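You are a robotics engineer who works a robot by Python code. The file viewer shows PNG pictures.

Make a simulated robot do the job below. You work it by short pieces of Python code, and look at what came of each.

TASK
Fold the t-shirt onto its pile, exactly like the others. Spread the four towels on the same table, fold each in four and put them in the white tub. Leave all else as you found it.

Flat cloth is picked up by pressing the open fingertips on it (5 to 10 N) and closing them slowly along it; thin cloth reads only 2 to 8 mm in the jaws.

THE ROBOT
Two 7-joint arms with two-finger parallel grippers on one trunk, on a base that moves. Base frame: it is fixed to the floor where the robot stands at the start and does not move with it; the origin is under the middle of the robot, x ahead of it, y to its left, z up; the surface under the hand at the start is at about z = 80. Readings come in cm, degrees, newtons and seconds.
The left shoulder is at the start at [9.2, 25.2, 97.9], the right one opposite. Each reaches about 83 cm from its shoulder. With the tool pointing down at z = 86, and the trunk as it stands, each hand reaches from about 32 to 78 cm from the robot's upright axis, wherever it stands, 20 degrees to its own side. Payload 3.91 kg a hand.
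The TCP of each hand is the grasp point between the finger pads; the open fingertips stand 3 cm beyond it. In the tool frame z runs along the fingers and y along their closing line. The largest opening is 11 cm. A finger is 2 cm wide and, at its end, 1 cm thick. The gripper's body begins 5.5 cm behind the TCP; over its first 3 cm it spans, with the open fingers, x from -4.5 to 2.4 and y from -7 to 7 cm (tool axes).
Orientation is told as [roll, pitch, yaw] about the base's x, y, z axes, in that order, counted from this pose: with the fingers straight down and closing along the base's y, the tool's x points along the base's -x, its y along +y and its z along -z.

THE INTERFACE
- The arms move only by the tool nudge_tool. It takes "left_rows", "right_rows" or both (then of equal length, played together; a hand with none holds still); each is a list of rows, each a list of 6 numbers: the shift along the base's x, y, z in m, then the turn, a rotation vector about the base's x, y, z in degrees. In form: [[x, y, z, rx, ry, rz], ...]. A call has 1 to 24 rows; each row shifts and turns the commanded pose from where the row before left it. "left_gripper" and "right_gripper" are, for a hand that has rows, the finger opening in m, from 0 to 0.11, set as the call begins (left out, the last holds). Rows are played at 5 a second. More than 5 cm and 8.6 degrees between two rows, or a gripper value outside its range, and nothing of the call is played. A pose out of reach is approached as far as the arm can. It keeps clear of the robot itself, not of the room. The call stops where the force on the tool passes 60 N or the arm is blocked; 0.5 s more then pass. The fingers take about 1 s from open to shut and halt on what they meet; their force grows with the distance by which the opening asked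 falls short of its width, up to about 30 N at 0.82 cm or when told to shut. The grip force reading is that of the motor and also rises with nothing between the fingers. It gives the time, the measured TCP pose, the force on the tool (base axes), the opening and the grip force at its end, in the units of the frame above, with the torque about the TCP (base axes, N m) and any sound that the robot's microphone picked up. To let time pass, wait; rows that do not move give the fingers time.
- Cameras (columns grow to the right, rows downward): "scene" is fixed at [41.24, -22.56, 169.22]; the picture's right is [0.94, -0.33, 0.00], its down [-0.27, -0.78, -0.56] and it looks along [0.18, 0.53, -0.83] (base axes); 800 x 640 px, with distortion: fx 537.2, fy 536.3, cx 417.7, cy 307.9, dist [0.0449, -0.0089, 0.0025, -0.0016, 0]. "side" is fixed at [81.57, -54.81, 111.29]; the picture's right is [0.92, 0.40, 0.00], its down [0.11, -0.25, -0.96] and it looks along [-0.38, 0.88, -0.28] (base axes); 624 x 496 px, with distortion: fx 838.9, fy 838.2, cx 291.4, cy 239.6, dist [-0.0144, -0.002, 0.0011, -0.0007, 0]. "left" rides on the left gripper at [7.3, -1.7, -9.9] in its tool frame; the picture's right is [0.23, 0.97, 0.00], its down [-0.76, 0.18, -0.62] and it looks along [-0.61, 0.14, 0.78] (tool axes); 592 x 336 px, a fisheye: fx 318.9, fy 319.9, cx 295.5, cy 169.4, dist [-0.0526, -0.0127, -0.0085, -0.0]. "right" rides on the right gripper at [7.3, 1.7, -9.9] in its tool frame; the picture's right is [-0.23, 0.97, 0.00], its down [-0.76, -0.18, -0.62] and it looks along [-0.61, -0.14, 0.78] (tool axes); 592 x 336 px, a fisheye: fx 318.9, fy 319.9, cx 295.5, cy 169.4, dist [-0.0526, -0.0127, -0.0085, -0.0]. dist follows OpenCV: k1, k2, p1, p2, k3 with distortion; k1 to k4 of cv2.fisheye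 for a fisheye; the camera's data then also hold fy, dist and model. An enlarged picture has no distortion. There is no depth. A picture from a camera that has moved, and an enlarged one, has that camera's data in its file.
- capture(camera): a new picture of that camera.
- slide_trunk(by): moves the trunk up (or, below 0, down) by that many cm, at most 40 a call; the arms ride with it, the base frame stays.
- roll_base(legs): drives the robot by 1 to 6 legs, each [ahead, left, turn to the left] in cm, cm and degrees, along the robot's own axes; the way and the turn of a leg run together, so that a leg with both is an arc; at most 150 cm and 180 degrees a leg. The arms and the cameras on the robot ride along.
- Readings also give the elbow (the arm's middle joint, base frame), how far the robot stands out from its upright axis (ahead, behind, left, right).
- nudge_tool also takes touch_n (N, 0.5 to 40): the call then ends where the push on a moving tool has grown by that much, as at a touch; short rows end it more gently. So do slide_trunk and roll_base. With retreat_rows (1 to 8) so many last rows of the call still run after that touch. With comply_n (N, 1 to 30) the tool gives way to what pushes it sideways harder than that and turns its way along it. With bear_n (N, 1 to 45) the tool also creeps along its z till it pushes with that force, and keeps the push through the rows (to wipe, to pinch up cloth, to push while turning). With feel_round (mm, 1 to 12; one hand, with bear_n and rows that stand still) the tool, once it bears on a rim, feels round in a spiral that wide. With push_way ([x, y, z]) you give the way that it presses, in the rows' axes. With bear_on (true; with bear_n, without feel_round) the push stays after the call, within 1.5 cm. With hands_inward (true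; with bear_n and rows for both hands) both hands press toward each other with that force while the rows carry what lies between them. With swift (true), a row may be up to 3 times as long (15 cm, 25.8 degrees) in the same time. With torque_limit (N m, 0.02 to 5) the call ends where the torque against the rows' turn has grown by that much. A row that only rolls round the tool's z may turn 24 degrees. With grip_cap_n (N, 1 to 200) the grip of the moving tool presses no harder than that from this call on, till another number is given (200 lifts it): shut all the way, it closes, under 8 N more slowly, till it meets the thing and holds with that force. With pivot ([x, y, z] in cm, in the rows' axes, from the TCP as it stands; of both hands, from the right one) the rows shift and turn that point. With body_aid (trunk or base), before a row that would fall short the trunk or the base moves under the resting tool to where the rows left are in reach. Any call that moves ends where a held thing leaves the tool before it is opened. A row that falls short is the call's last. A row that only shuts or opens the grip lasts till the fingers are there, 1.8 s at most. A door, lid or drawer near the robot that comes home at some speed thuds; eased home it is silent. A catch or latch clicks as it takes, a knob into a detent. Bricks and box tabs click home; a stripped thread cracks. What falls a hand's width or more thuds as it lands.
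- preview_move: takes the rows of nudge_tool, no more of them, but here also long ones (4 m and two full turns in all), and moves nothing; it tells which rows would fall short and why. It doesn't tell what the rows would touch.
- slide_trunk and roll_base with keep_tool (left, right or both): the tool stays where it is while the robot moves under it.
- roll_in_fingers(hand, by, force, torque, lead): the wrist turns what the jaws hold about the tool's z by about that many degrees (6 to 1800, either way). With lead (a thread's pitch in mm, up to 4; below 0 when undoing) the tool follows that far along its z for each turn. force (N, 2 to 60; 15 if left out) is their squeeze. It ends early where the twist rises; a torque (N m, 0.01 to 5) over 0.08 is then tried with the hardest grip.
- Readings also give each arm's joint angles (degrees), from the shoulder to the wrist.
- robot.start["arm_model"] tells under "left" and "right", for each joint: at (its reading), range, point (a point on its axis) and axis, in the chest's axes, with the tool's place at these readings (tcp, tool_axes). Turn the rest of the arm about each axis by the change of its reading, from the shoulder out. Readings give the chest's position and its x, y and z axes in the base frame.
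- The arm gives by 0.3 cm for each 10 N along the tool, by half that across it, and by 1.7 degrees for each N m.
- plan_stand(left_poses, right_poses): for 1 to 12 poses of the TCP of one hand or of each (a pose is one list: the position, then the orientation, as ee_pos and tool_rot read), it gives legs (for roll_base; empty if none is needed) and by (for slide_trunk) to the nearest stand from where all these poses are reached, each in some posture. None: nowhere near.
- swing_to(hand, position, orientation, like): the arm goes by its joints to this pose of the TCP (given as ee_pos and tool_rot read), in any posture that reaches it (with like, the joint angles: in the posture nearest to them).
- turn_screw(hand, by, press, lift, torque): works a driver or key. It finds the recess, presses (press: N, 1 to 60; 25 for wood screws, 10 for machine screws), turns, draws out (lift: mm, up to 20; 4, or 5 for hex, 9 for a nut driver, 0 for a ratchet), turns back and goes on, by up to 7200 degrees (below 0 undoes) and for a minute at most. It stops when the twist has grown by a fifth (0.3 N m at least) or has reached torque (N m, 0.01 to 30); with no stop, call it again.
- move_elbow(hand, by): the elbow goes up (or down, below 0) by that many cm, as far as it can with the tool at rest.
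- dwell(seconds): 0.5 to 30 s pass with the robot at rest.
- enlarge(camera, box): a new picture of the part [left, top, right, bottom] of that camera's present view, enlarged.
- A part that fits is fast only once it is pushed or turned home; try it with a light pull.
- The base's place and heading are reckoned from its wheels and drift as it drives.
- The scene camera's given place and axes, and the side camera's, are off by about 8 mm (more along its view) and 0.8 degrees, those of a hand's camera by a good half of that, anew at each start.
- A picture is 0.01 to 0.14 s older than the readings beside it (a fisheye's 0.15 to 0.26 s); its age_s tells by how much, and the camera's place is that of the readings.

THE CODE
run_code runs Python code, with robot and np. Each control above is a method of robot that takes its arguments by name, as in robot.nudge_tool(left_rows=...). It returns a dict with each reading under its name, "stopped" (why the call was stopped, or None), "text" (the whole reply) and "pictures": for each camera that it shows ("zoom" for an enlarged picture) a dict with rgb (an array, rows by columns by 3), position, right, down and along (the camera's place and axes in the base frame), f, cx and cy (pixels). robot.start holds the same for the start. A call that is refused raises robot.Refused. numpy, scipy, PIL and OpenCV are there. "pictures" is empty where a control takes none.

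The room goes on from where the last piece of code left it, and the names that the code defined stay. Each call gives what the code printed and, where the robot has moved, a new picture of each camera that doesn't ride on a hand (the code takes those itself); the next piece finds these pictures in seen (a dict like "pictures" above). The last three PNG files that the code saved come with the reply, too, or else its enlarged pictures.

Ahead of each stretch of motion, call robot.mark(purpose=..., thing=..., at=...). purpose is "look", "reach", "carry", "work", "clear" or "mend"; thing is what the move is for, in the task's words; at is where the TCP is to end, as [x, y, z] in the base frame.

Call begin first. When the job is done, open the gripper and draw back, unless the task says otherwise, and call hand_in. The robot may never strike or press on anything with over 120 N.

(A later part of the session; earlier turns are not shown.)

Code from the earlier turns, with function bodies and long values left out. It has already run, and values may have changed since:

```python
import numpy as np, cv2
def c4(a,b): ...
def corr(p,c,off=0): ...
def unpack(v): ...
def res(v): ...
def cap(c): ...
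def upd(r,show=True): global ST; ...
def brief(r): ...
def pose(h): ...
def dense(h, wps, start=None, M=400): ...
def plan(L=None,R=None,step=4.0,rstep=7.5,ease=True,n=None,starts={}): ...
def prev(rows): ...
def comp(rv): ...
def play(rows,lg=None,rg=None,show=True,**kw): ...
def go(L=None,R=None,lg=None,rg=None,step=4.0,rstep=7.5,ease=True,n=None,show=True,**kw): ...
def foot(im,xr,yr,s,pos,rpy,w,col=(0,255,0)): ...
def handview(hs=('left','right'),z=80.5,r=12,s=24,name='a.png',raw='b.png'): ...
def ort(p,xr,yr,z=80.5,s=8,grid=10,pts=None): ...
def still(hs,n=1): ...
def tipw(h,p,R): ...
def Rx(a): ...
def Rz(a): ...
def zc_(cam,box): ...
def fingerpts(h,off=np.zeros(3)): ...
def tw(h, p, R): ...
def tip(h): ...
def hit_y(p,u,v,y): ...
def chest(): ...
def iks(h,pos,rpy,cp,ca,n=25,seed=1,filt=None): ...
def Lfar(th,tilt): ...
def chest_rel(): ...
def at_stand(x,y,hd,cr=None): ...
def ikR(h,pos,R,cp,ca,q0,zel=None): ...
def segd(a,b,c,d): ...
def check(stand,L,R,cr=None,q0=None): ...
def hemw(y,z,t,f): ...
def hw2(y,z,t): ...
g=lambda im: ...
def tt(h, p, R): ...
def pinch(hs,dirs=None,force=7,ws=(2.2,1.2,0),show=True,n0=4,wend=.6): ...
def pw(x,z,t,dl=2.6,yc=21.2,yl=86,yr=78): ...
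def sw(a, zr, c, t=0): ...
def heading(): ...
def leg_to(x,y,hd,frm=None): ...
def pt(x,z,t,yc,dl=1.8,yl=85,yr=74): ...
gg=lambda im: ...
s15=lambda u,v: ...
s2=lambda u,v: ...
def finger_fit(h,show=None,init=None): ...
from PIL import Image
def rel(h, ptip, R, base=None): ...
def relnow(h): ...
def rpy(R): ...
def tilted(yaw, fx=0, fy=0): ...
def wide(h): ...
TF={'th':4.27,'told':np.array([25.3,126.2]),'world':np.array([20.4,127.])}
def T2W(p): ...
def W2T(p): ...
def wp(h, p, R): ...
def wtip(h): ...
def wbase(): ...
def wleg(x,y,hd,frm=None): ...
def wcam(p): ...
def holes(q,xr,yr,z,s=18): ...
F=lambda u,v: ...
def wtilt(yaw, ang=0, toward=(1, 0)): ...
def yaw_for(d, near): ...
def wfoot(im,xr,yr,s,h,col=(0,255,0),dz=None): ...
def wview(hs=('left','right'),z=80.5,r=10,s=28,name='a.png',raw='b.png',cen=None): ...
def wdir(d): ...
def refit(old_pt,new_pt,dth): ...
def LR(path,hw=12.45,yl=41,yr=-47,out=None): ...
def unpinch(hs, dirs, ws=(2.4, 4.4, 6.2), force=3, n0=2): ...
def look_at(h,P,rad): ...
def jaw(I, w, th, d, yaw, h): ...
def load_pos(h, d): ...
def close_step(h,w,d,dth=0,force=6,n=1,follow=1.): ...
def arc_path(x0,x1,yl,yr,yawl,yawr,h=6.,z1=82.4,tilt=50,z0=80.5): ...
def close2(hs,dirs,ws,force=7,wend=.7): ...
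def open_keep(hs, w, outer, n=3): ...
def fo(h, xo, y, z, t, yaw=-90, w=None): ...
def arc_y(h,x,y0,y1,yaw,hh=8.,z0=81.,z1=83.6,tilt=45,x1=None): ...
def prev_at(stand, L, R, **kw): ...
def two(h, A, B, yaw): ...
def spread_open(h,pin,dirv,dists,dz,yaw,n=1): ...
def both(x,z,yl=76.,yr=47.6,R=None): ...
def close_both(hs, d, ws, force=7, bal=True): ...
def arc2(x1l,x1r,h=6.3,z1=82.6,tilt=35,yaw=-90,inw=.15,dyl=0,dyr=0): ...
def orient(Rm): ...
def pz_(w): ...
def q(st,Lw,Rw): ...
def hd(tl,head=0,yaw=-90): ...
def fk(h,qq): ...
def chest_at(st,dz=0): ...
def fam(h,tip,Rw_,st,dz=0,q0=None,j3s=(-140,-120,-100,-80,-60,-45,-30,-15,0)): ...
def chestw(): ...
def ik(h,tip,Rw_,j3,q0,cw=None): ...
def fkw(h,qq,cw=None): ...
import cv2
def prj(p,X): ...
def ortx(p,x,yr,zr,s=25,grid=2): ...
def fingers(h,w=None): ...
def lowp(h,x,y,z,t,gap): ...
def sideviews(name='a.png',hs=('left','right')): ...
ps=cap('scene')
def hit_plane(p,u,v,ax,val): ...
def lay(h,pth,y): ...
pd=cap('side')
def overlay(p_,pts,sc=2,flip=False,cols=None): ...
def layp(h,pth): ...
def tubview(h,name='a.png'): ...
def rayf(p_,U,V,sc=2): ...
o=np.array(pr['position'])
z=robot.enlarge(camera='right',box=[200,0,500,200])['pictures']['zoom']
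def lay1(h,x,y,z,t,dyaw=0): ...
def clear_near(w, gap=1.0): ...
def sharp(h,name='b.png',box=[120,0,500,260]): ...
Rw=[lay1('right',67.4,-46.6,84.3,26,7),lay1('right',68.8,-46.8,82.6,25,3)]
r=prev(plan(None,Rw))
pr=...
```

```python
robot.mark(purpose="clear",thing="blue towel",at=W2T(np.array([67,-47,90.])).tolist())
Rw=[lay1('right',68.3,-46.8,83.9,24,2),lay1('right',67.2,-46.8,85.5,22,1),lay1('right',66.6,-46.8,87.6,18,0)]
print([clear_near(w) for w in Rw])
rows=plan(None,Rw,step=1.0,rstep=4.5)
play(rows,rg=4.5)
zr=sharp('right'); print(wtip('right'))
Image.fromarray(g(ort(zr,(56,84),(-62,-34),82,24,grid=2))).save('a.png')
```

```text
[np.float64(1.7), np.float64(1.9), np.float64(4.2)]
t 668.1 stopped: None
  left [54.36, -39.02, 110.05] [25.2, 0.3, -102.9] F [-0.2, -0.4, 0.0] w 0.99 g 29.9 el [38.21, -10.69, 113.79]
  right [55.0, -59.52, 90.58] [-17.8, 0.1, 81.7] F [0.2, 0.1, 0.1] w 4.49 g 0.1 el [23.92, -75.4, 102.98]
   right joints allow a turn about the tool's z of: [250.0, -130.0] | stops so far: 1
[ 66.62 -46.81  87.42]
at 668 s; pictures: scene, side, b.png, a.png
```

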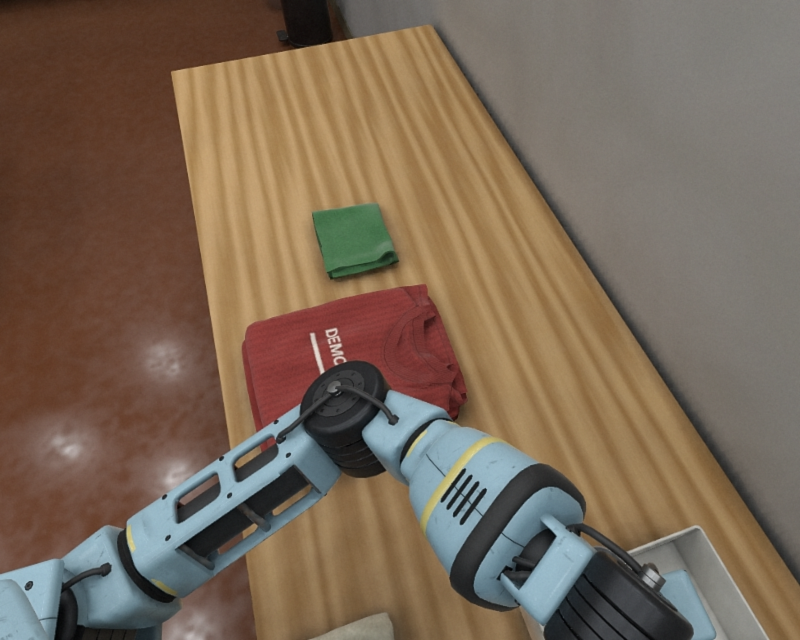

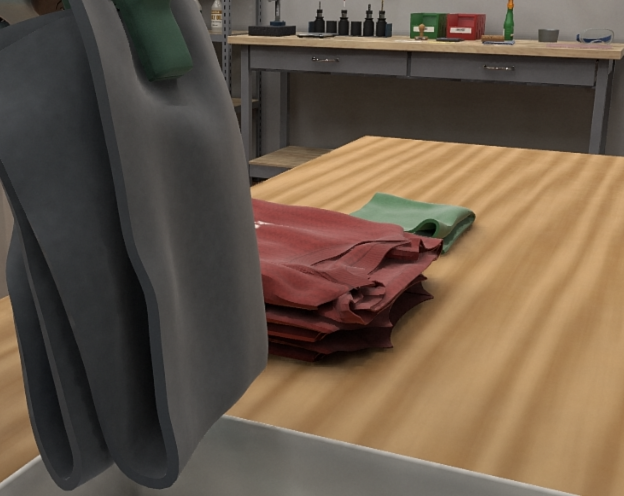

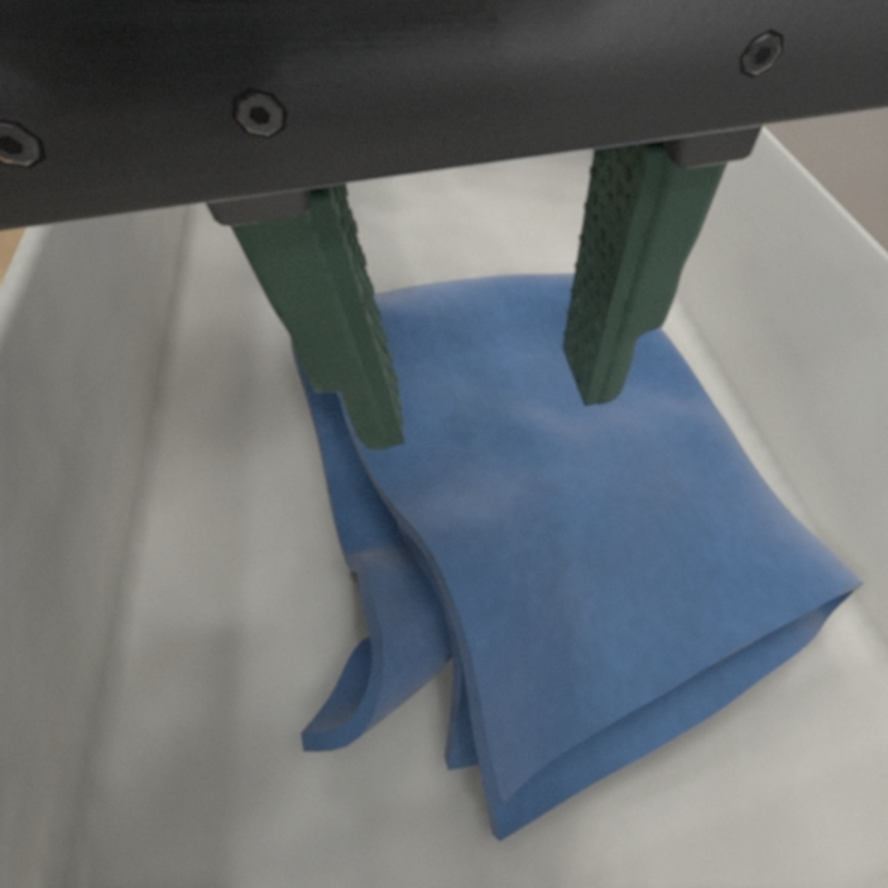

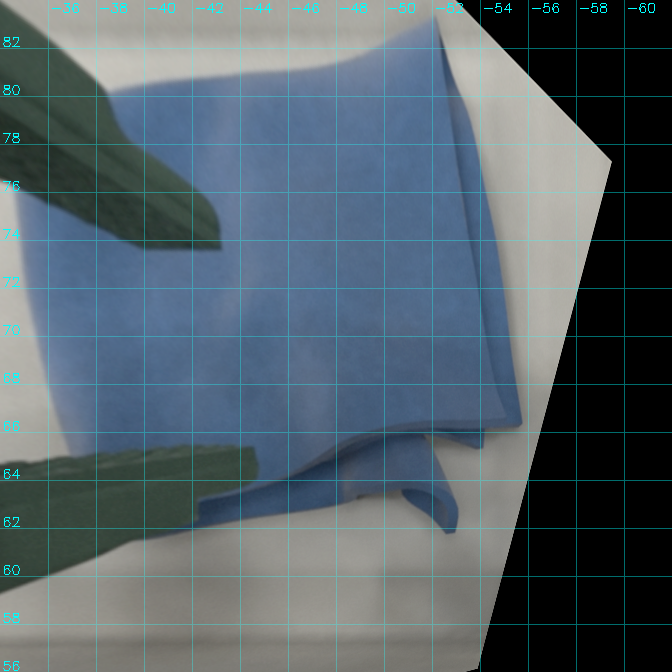

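```python
robot.mark(purpose="carry",thing="blue towel",at=W2T(np.array([68.5,-49.9,85.])).tolist())
Rw=[lay1('right',68.6,-45.8,84.5,10,7),lay1('right',68.8,-45.5,82.1,7,10)]
Rd=[lay1('right',67.3,-43.3,82.1,7,6)]
r=prev(plan(None,Rw+Rd+[lay1('right',69,-49.9,82,7,0)]))
print([clear_near(w) for w in Rw+Rd])
if 'every row' in r['text']:
    go(None,Rw,rg=3.2,step=1.6,rstep=5)
    rows=plan(None,[lay1('right',67.3,-43.3,wtip('right')[2],7,6)],step=1.0); rows['right']=np.vstack([np.zeros((1,6)),rows['right']])
    play(rows,bear_n=3.5)
    zr=sharp('right'); print(wtip('right'))
    Image.fromarray(g(ort(zr,(56,84),(-62,-34),82,24,grid=2))).save('a.png')
```

```text
preview: every row is in reach
[np.float64(4.1), np.float64(4.0), np.float64(2.7)]
t 669.9 stopped: None
  left [54.33, -39.03, 110.07] [25.2, 0.3, -102.9] F [0.0, -0.5, -0.2] w 0.99 g 29.5 el [38.2, -10.73, 113.9]
  right [57.97, -58.75, 85.52] [-6.8, 0.0, 91.2] F [-0.1, -0.2, 3.9] w 3.16 g 0.0 el [26.0, -67.03, 103.9]
   right joints allow a turn about the tool's z of: [250.0, -100.0] | stops so far: 1
t 671.4 stopped: None
  left [54.34, -39.02, 110.06] [25.2, 0.2, -102.8] F [0.2, -0.6, -0.2] w 0.99 g 30.0 el [38.23, -10.71, 113.79]
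  right [56.7, -56.22, 85.5] [-7.0, 0.3, 87.9] F [0.8, 0.1, 3.6] w 3.16 g 0.1 el [25.81, -67.51, 103.0]
   right joints allow a turn about the tool's z of: [240.0, -110.0] | stops so far: 1
[ 67.27 -43.27  82.22]
at 671 s; pictures: scene, side, b.png, a.png
```

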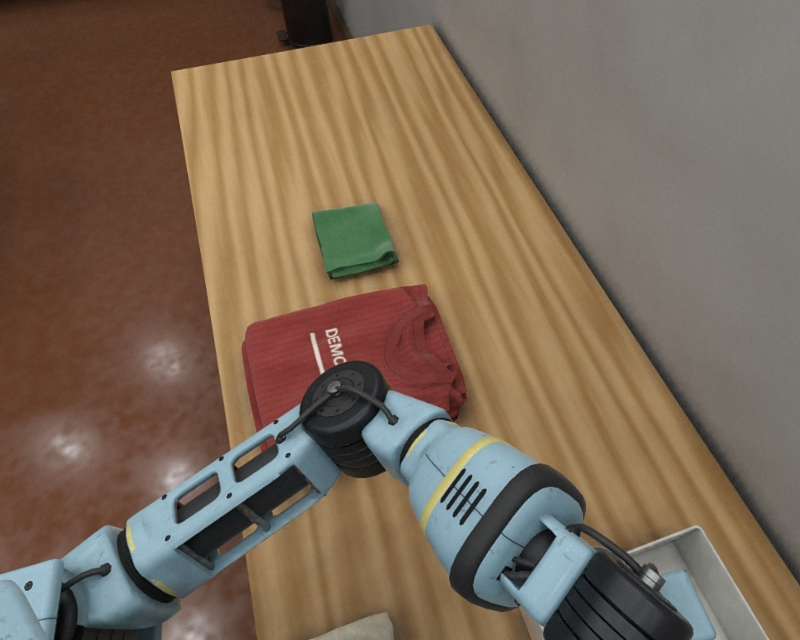

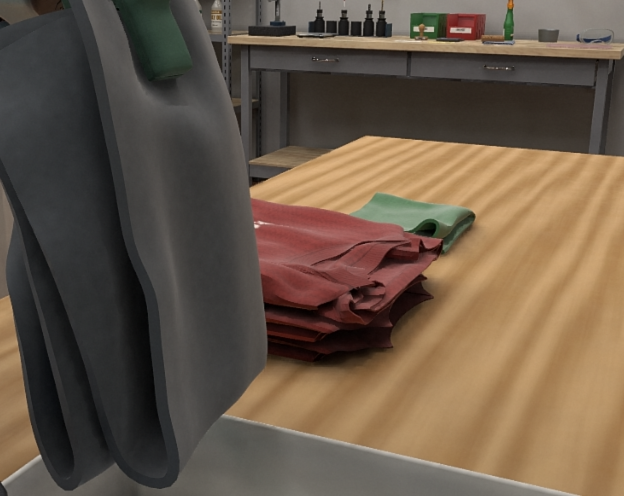

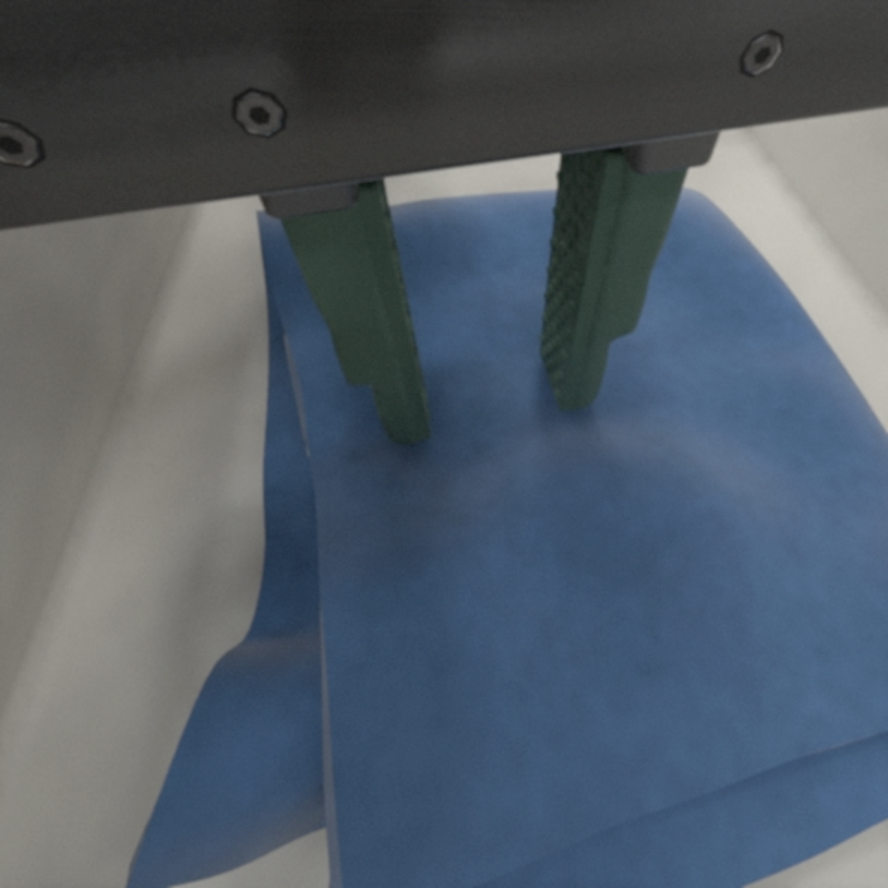

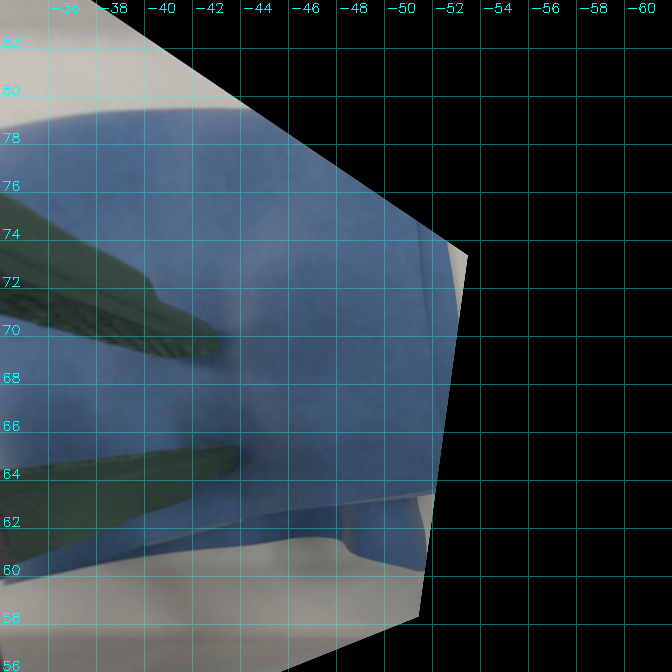

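```python
pn=cap('side'); sn=cap('scene')
def rimrow(p_,u):
    col=p_['rgb'][380:496,u-2:u+3].astype(float).mean(1); sat=col[:,0]-col[:,2]; k=np.argmax(sat<0.5*sat[:10].mean()); return 380+k
print([(rimrow(pd,u),rimrow(pn,u)) for u in (300,380,460,520)])
a=np.hstack([cv2.resize(g(p_['rgb'])[505:565,660:730],None,fx=8,fy=8,interpolation=cv2.INTER_CUBIC) for p_ in (ps,sn)])
Image.fromarray(a).save('a.png')
zr=sharp('right',box=[60,0,560,150])
```

```text
[(np.int64(432), np.int64(432)), (np.int64(450), np.int64(450)), (np.int64(469), np.int64(469)), (np.int64(482), np.int64(482))]
at 671 s; pictures: a.png, b.png
```

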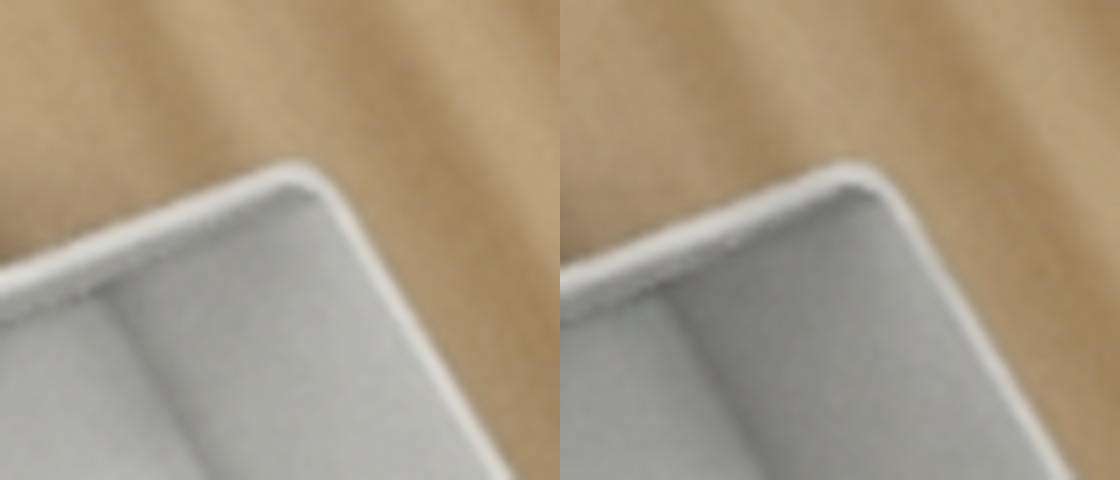

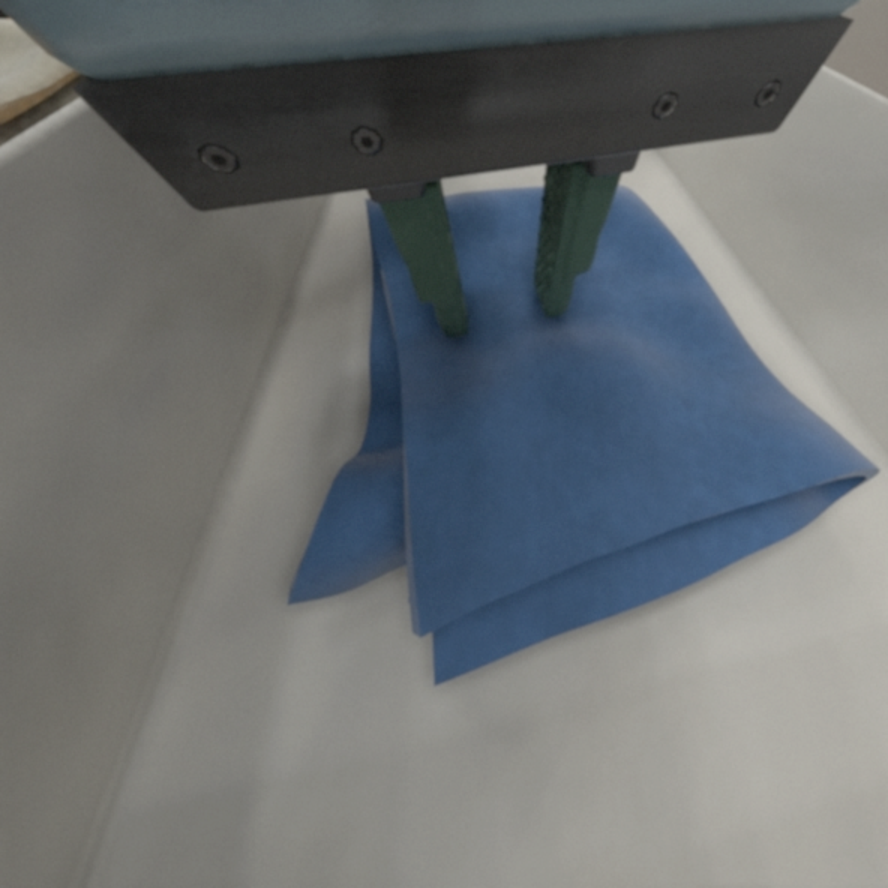

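```python
def rayz(z,U,V,S=888):
    H=z['rgb'].shape[0]; u=H-1-((U+.5)*H/S-.5); v=H-1-((V+.5)*H/S-.5)
    d=np.array(z['along'])+np.array(z['right'])*(u-z['cx'])/z['f']+np.array(z['down'])*(v-z['cy'])/z['f']; return np.array(z['position']),d
def atz(z,U,V,zs): 
    o,d=rayz(z,U,V); return [(o+d*(h_-o[2])/d[2]).round(1).tolist() for h_ in zs]
for nm,uv in dict(corner=(290,602),wave=(360,455),side=(403,565),top=(418,635),second=(436,683),spine=(368,200),far=(876,470),floorL=(200,545),floorR=(800,335)).items():
    print(nm,atz(zr,*uv,(84,83,82,81,80.4)))
```

```text
corner [[61.0, -51.6, 84.0], [60.6, -51.7, 83.0], [60.3, -51.7, 82.0], [60.0, -51.8, 81.0], [59.8, -51.8, 80.4]]
wave [[62.1, -48.7, 84.0], [61.8, -48.5, 83.0], [61.6, -48.3, 82.0], [61.3, -48.1, 81.0], [61.2, -48.0, 80.4]]
side [[63.5, -51.3, 84.0], [63.4, -51.3, 83.0], [63.2, -51.4, 82.0], [63.1, -51.4, 81.0], [63.0, -51.4, 80.4]]
top [[63.9, -52.5, 84.0], [63.8, -52.7, 83.0], [63.7, -52.8, 82.0], [63.7, -53.0, 81.0], [63.6, -53.1, 80.4]]
second [[64.3, -53.3, 84.0], [64.3, -53.5, 83.0], [64.2, -53.7, 82.0], [64.2, -53.9, 81.0], [64.2, -54.1, 80.4]]
spine [[60.6, -36.9, 84.0], [60.2, -35.6, 83.0], [59.8, -34.3, 82.0], [59.5, -33.0, 81.0], [59.2, -32.3, 80.4]]
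far [[79.0, -50.9, 84.0], [80.2, -50.9, 83.0], [81.5, -50.9, 82.0], [82.8, -50.9, 81.0], [83.6, -50.9, 80.4]]
floorL [[58.6, -50.3, 84.0], [58.1, -50.2, 83.0], [57.5, -50.2, 82.0], [57.0, -50.1, 81.0], [56.6, -50.1, 80.4]]
floorR [[80.1, -45.8, 84.0], [81.5, -45.4, 83.0], [82.9, -44.9, 82.0], [84.3, -44.4, 81.0], [85.1, -44.2, 80.4]]
at 671 s; pictures: none, as the robot has not moved
```

```python
Rw=[lay1('right',69.3,-49.5,wtip('right')[2],7,-2)]
r=prev(plan(None,Rw+[lay1('right',66,-49.5,90,15,0),lay1('right',55,-54,100,20,0)]))
if 'every row' in r['text']:
    play(plan(None,Rw,step=1.4),bear_n=3.0)
    print(wtip('right'))
    robot.mark(purpose="clear",thing="blue towel",at=W2T(np.array([62,-52,100.])).tolist())
    go(None,[lay1('right',69,-49.6,86,9,-1),lay1('right',66,-51,94,14,0),lay1('right',60,-56,100,18,0)],step=3)
    zr=sharp('right',box=[60,0,560,250])
    Image.fromarray(g(ort(zr,(54,86),(-64,-30),82,22,grid=2))).save('a.png')
```

```text
preview: every row is in reach
t 673.0 stopped: None
  left [54.34, -39.01, 110.06] [25.2, 0.2, -102.9] F [0.1, -0.5, -0.1] w 0.99 g 30.2 el [38.23, -10.71, 113.79]
  right [57.78, -62.69, 85.6] [-6.9, -0.6, 79.6] F [-0.4, 1.2, 3.0] w 3.18 g 0.5 el [25.5, -69.8, 103.41]
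   right joints allow a turn about the tool's z of: [240.0, -110.0] | stops so far: 1
[ 69.27 -49.52  82.32]
t 675.3 stopped: None
  left [54.36, -39.02, 110.0] [25.2, 0.3, -102.8] F [-0.1, -0.1, -0.6] w 0.99 g 29.9 el [38.23, -10.71, 113.79]
  right [47.1, -67.66, 102.97] [-18.1, 0.4, 81.6] F [-0.5, 0.3, 0.1] w 3.18 g 0.2 el [19.19, -84.68, 109.42]
   right joints allow a turn about the tool's z of: [220.0, -130.0] | stops so far: 1
at 676 s; pictures: scene, side, b.png, a.png
```

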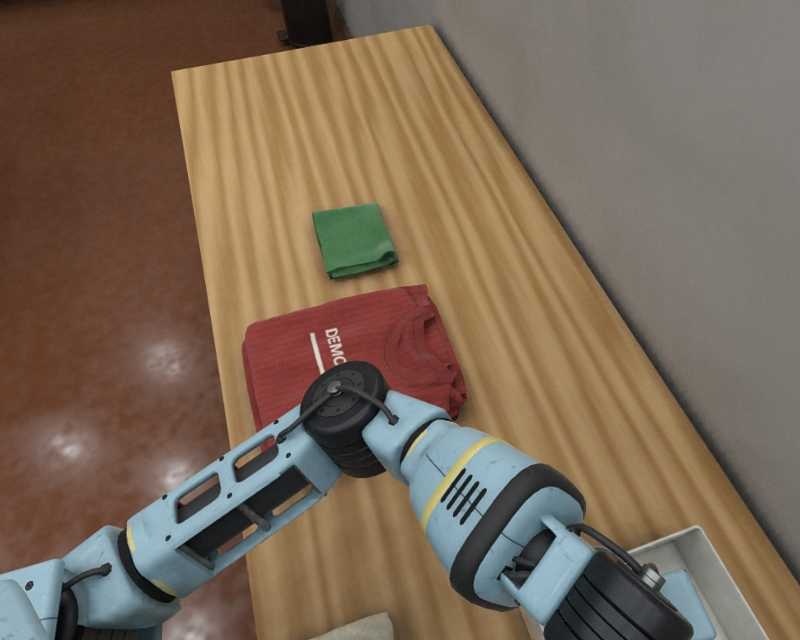

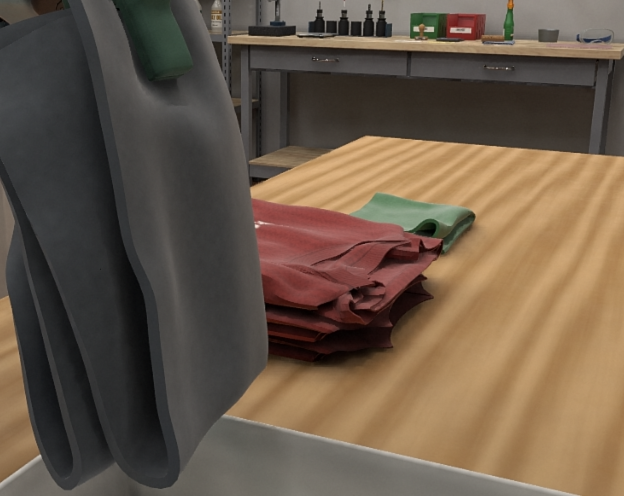

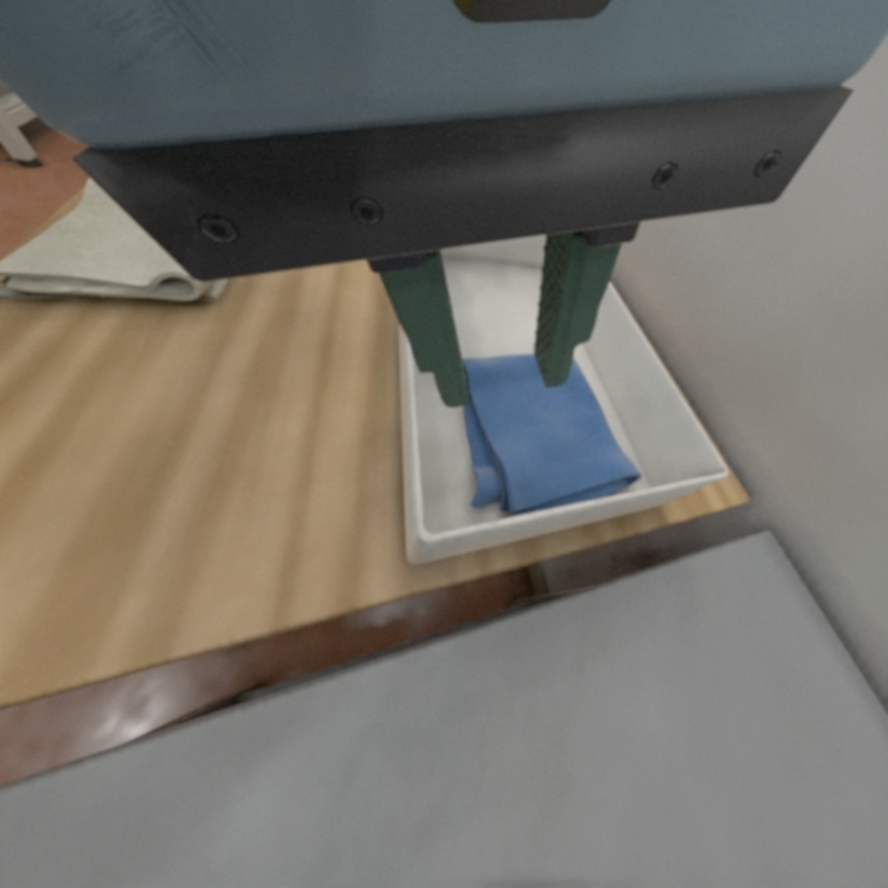

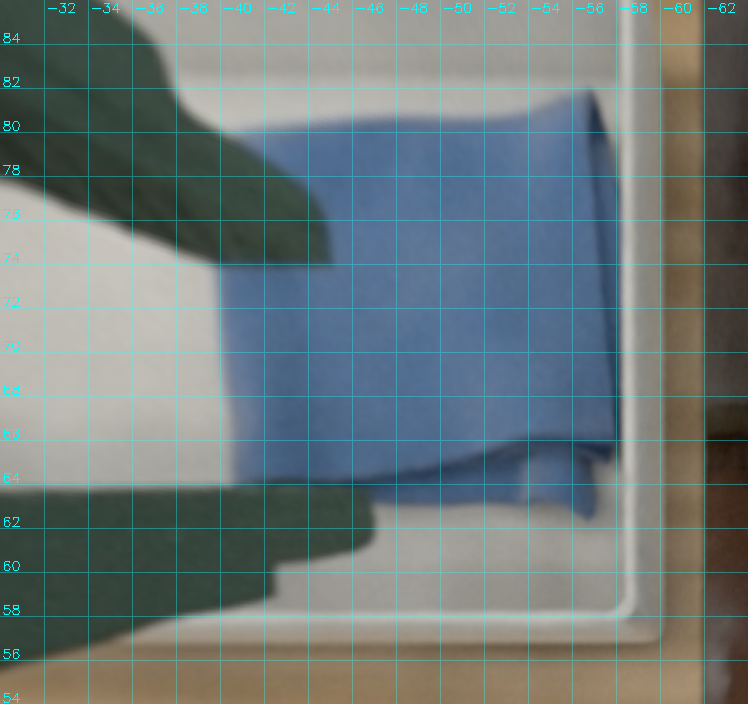

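```python
def zoom_at(h,P_,rad=50,name='a.png'):
    p_=wcam(cap(h)); u,v=prj(p_,np.array([P_],float)); u=float(u[0]); v=float(v[0])
    box=[max(0,u-rad),max(0,v-rad),min(592,u+rad),min(336,v+rad)]
    z=robot.enlarge(camera=h,box=[int(b) for b in box])['pictures']['zoom']; Image.fromarray(g(z['rgb'][::-1,::-1])).resize((888,888),Image.BICUBIC).save(name); return wcam(z)
zz=zoom_at('right',[68,-52,82],60)
```

```text
at 676 s; pictures: a.png
```

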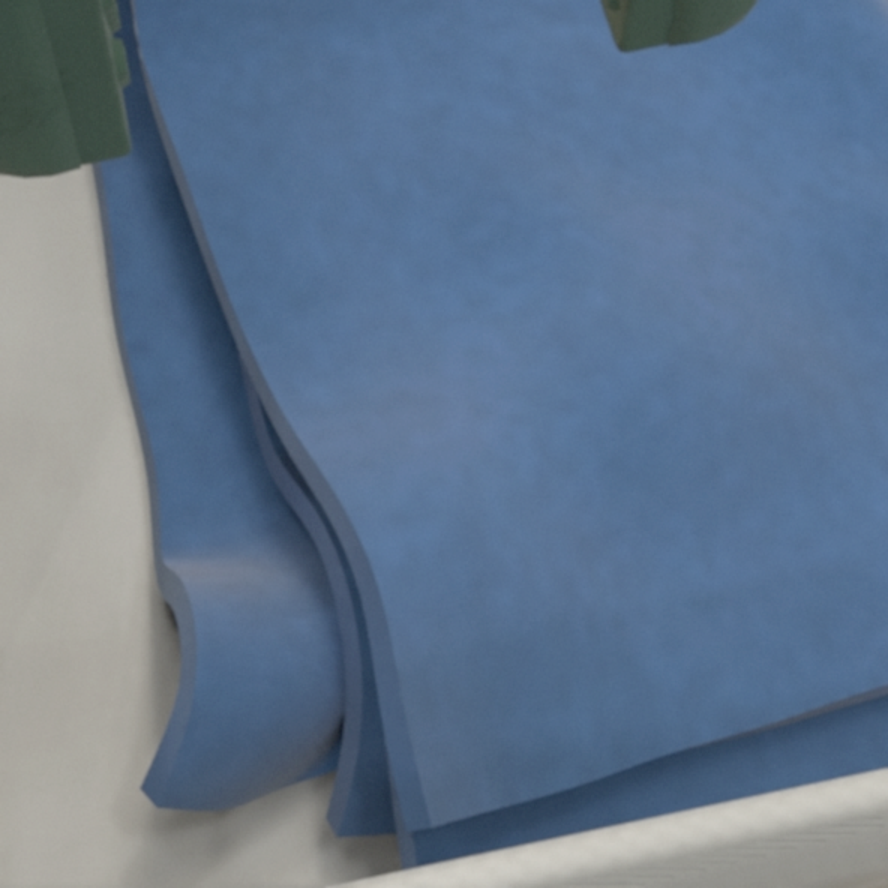

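```python
pg1=[(71,-29.5,104.5,30),(76,-31.3,99.5,33),(77,-31.7,95.2,35),(74.5,-31.7,93.8,35),(70,-31.3,91.2,35),(65.8,-30.6,88.2,34),(64.4,-30,86.6,28)]
pg2=[(66.3,-29.8,84.6,20),(67.3,-29.7,83.1,17)]
print([clear_near(w) for w in layp('left',pg1+pg2)])
r=prev(plan(layp('left',pg1+pg2),None))
if 'every row' in r['text']:
    robot.mark(purpose="carry",thing="grey towel",at=layp('left',pg2)[-1][0].tolist())
    go(layp('left',pg1),None,step=2.0)
    zl=sharp('left','a.png',box=[60,0,560,250]); zz=zoom_at('right',[70,-30,83],70,'b.png'); print(wtip('left'))
```

```text
[np.float64(19.2), np.float64(16.1), np.float64(13.2), np.float64(10.4), np.float64(5.5), np.float64(1.7), np.float64(1.1), np.float64(0.7), np.float64(1.6)]
preview: every row is in reach
t 679.9 stopped: None
  left [54.75, -42.52, 89.13] [28.1, 0.1, -98.5] F [0.1, -0.3, 0.3] w 0.99 g 29.4 el [38.29, -11.41, 103.3]
  right [47.12, -67.63, 103.08] [-18.0, 0.4, 81.6] F [0.1, 0.1, 0.4] w 3.18 g 0.0 el [19.19, -84.68, 109.42]
   left joints allow a turn about the tool's z of: [160.0, -250.0] | stops so far: 1
[ 64.41 -30.02  86.68]
at 680 s; pictures: scene, side, a.png, b.png
```

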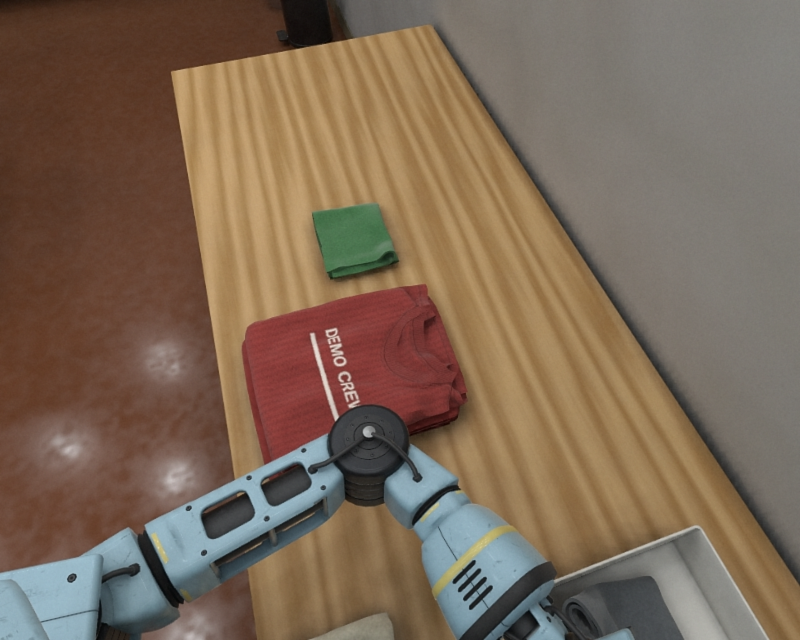

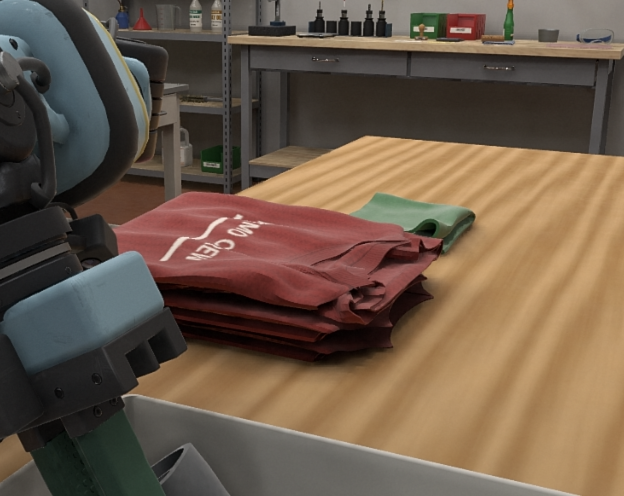

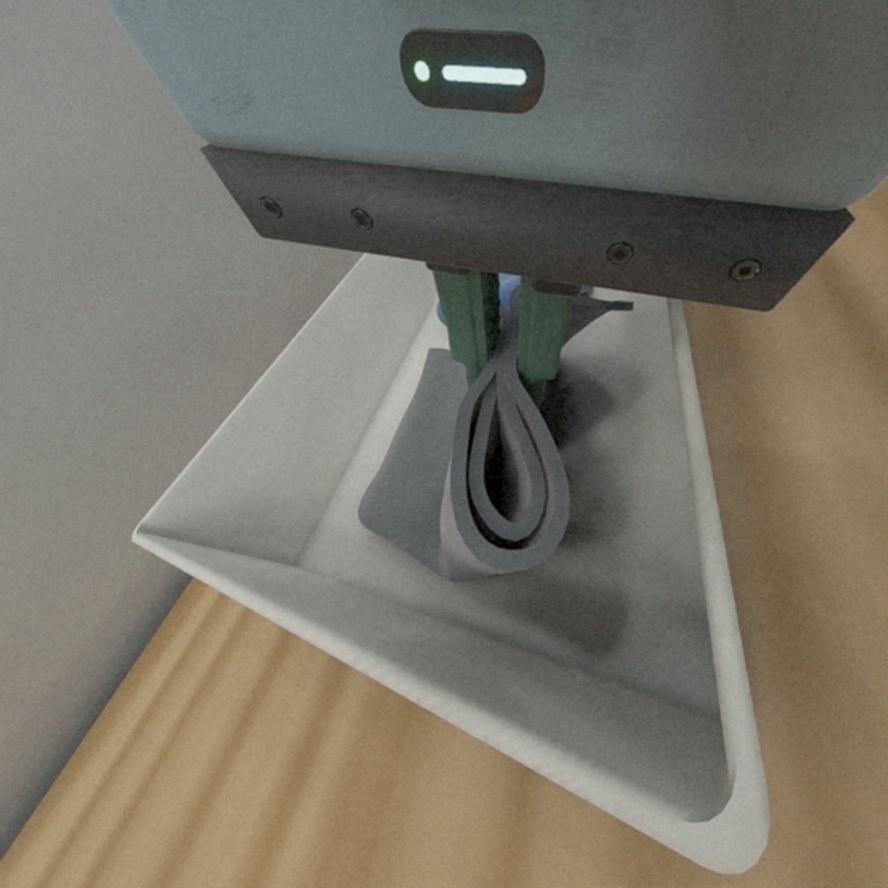

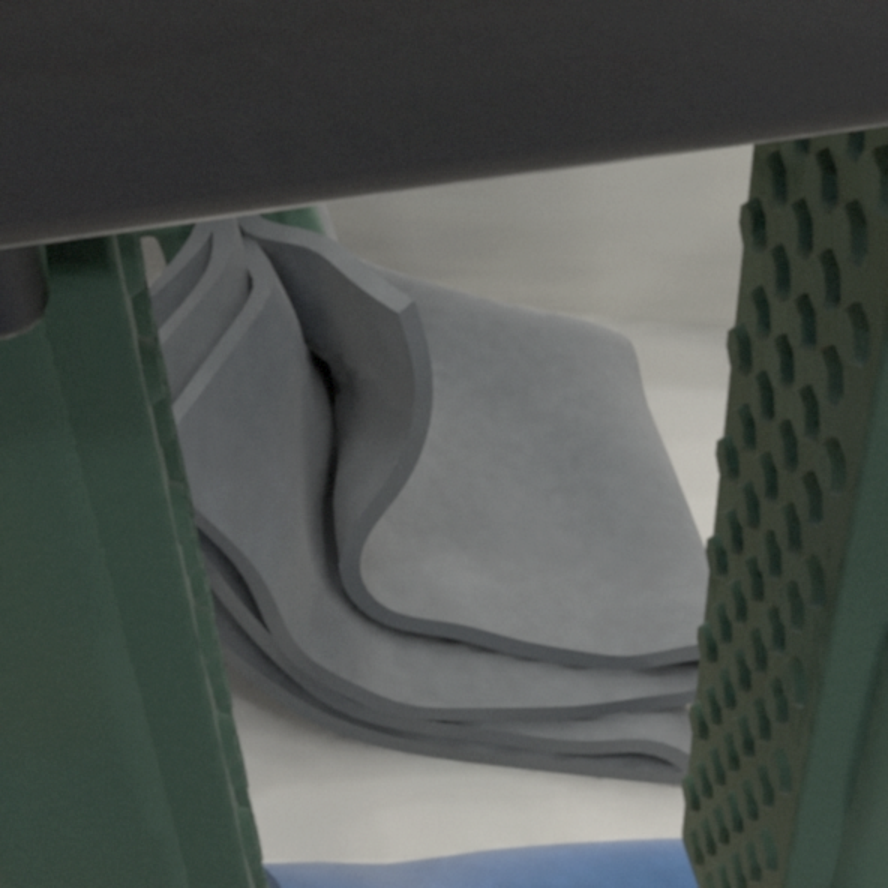

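```python
Lw=layp('left',[(65.9,-29.9,85.2,22),(66.8,-29.8,83.9,19)])
Lc=layp('left',[(66.2,-29.8,84.8,18),(64.6,-29.8,85.7,15),(63.2,-29.8,87.3,12)])
print([clear_near(w) for w in Lw+Lc])
r=prev(plan(Lw+Lc,None))
if 'every row' in r['text']:
    go(Lw,None,step=1.1,rstep=4.5,touch_n=6)
    robot.mark(purpose="clear",thing="grey towel",at=Lc[-1][0].tolist())
    go(Lc,None,lg=4.5,step=1.0,rstep=4.5)
    zl=sharp('left','a.png',box=[60,0,560,250]); zz=zoom_at('right',[70,-30,83],70,'b.png'); print(wtip('left'))
    Image.fromarray(g(ort(zl,(54,86),(-46,-16),82,22,grid=2))).save('c.png')
```

```text
[np.float64(0.6), np.float64(1.1), np.float64(1.1), np.float64(2.1), np.float64(4.0)]
preview: every row is in reach
t 682.3 stopped: None
  left [57.58, -42.76, 86.58] [18.9, 0.0, -98.2] F [-1.0, 0.4, 2.6] w 0.99 g 30.1 el [38.42, -13.99, 102.59]
  right [47.11, -67.62, 103.09] [-18.0, 0.4, 81.6] F [0.1, 0.1, 0.2] w 3.18 g 0.2 el [19.19, -84.68, 109.42]
   left joints allow a turn about the tool's z of: [150.0, -250.0] | stops so far: 1
t 684.1 stopped: None
  left [54.38, -42.22, 90.02] [12.4, -0.1, -98.1] F [-0.1, -0.4, 0.3] w 4.49 g 0.0 el [38.5, -13.47, 103.99]
  right [47.12, -67.6, 103.09] [-18.0, 0.4, 81.6] F [0.1, 0.1, 0.3] w 3.18 g 0.1 el [19.19, -84.68, 109.42]
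   left joints allow a turn about the tool's z of: [140.0, -210.0] | stops so far: 1
[ 63.23 -29.78  87.29]
at 684 s; pictures: scene, side, a.png, b.png, c.png
```

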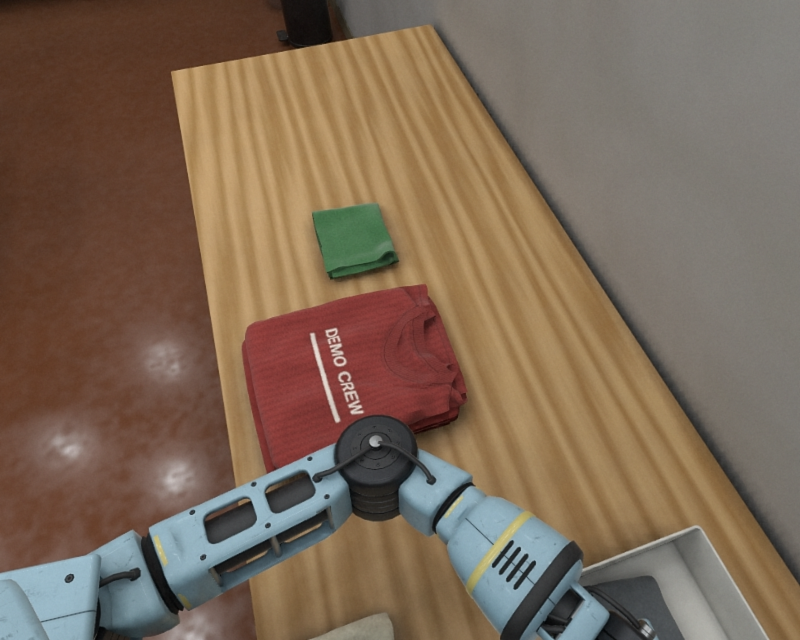

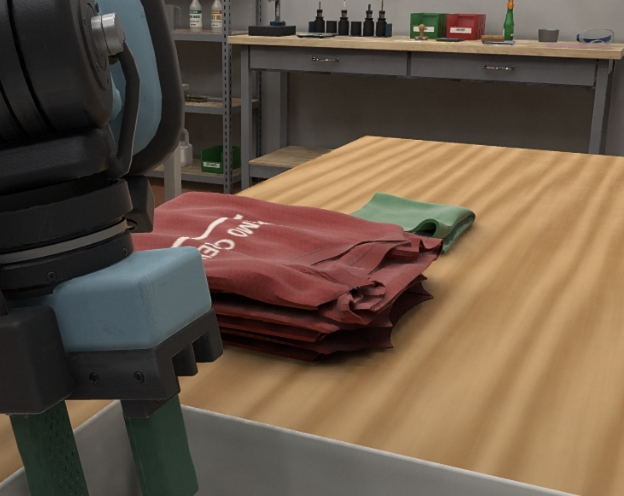

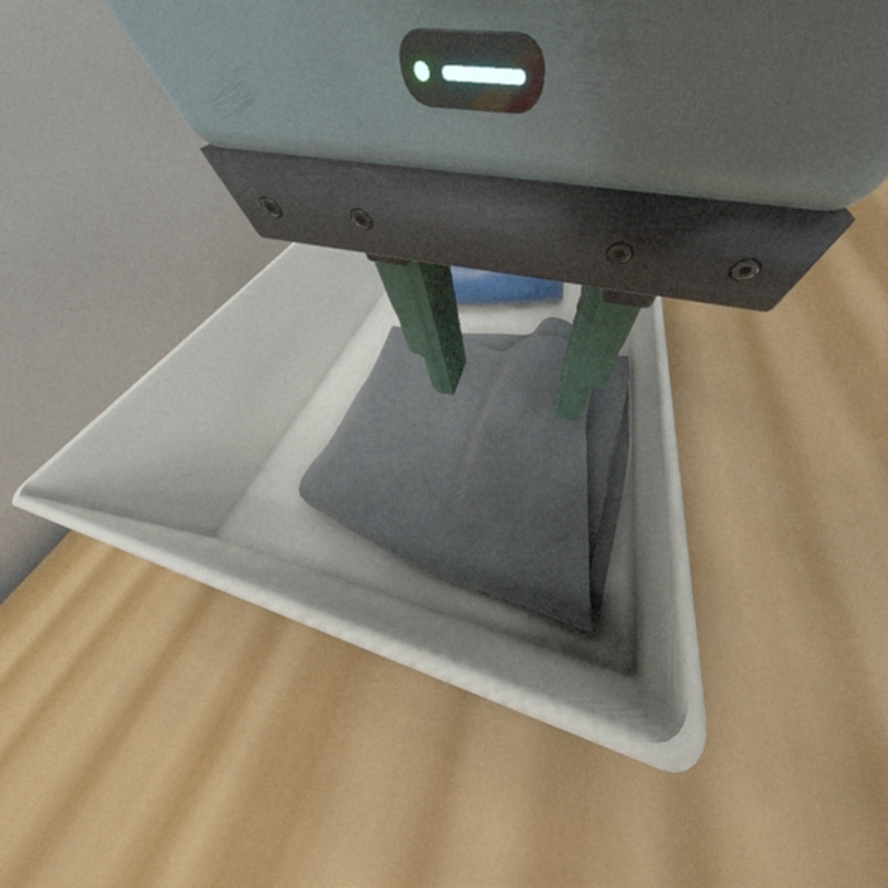

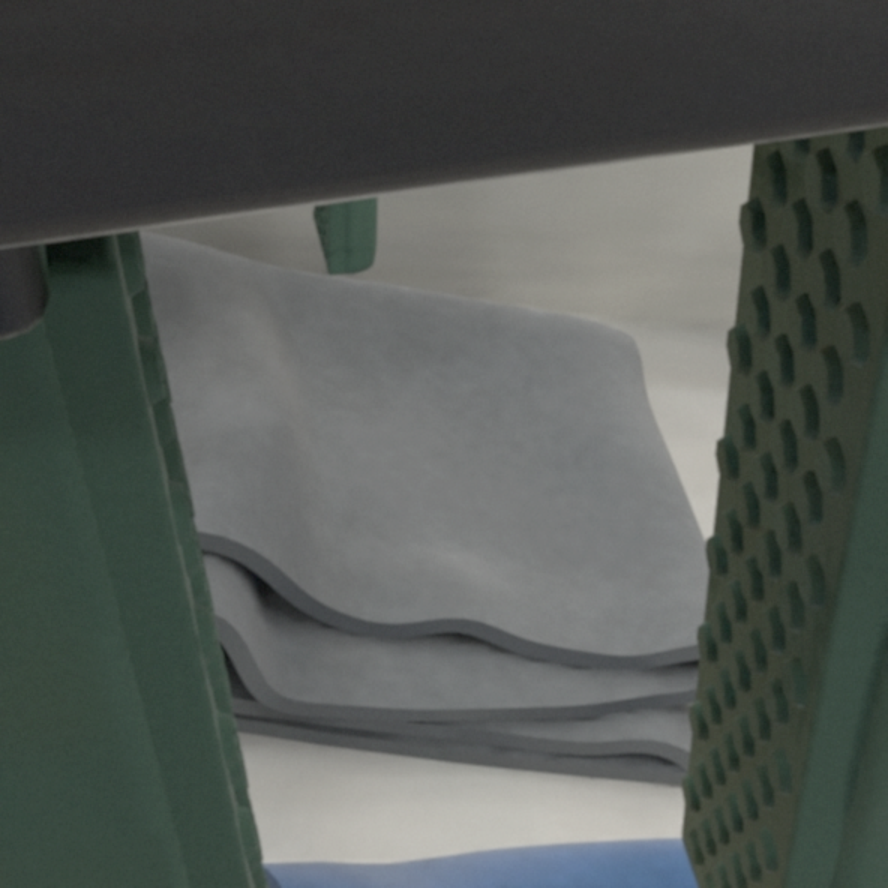

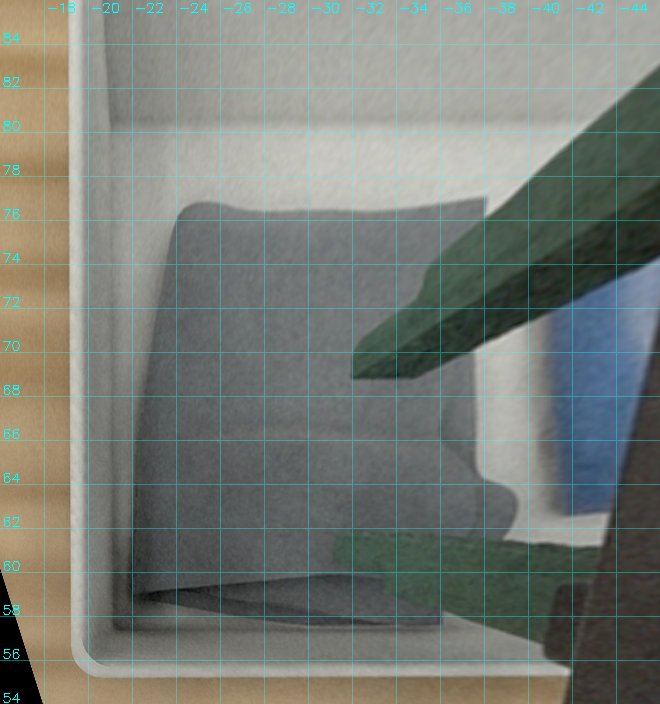

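```python
robot.mark(purpose="carry",thing="grey towel",at=W2T(np.array([71.7,-29.6,85.2])).tolist())
Lw=[lay1('left',67,-29.6,85.6,9),lay1('left',68.2,-29.6,82.2,8)]
Ld=[lay1('left',71.9,-29.4,82.2,8,2)]
r=prev(plan(Lw+Ld,None))
if 'every row' in r['text']:
    go(Lw,None,lg=2.2,step=1.7)
    rows=plan([lay1('left',71.9,-29.4,wtip('left')[2],8,2)],None,step=1.1); rows['left']=np.vstack([np.zeros((1,6)),rows['left']])
    play(rows,bear_n=3.0)
    zl=sharp('left','a.png',box=[60,0,560,250]); zz=zoom_at('right',[68,-32,83],70,'b.png'); print(wtip('left'))
    Image.fromarray(g(ort(zl,(54,86),(-46,-16),82,22,grid=2))).save('c.png')
```

```text
preview: every row is in reach
t 686.0 stopped: None
  left [59.54, -42.77, 84.98] [7.7, -0.2, -98.6] F [-0.3, -0.2, 1.0] w 2.18 g 0.0 el [38.27, -17.81, 102.81]
  right [47.11, -67.6, 103.09] [-18.0, 0.4, 81.6] F [0.2, 0.0, 0.5] w 3.18 g 0.1 el [19.19, -84.68, 109.42]
   left joints allow a turn about the tool's z of: [130.0, -220.0] | stops so far: 1
t 687.7 stopped: None
  left [63.24, -43.11, 84.94] [7.7, 0.0, -96.5] F [-0.3, -0.2, 1.6] w 2.19 g 0.0 el [37.81, -22.21, 103.79]
  right [47.11, -67.6, 103.09] [-18.0, 0.5, 81.6] F [0.2, 0.1, 0.4] w 3.18 g 0.0 el [19.19, -84.68, 109.42]
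   left joints allow a turn about the tool's z of: [120.0, -230.0] | stops so far: 1
[ 71.88 -29.36  82.17]
at 688 s; pictures: scene, side, a.png, b.png, c.png
```

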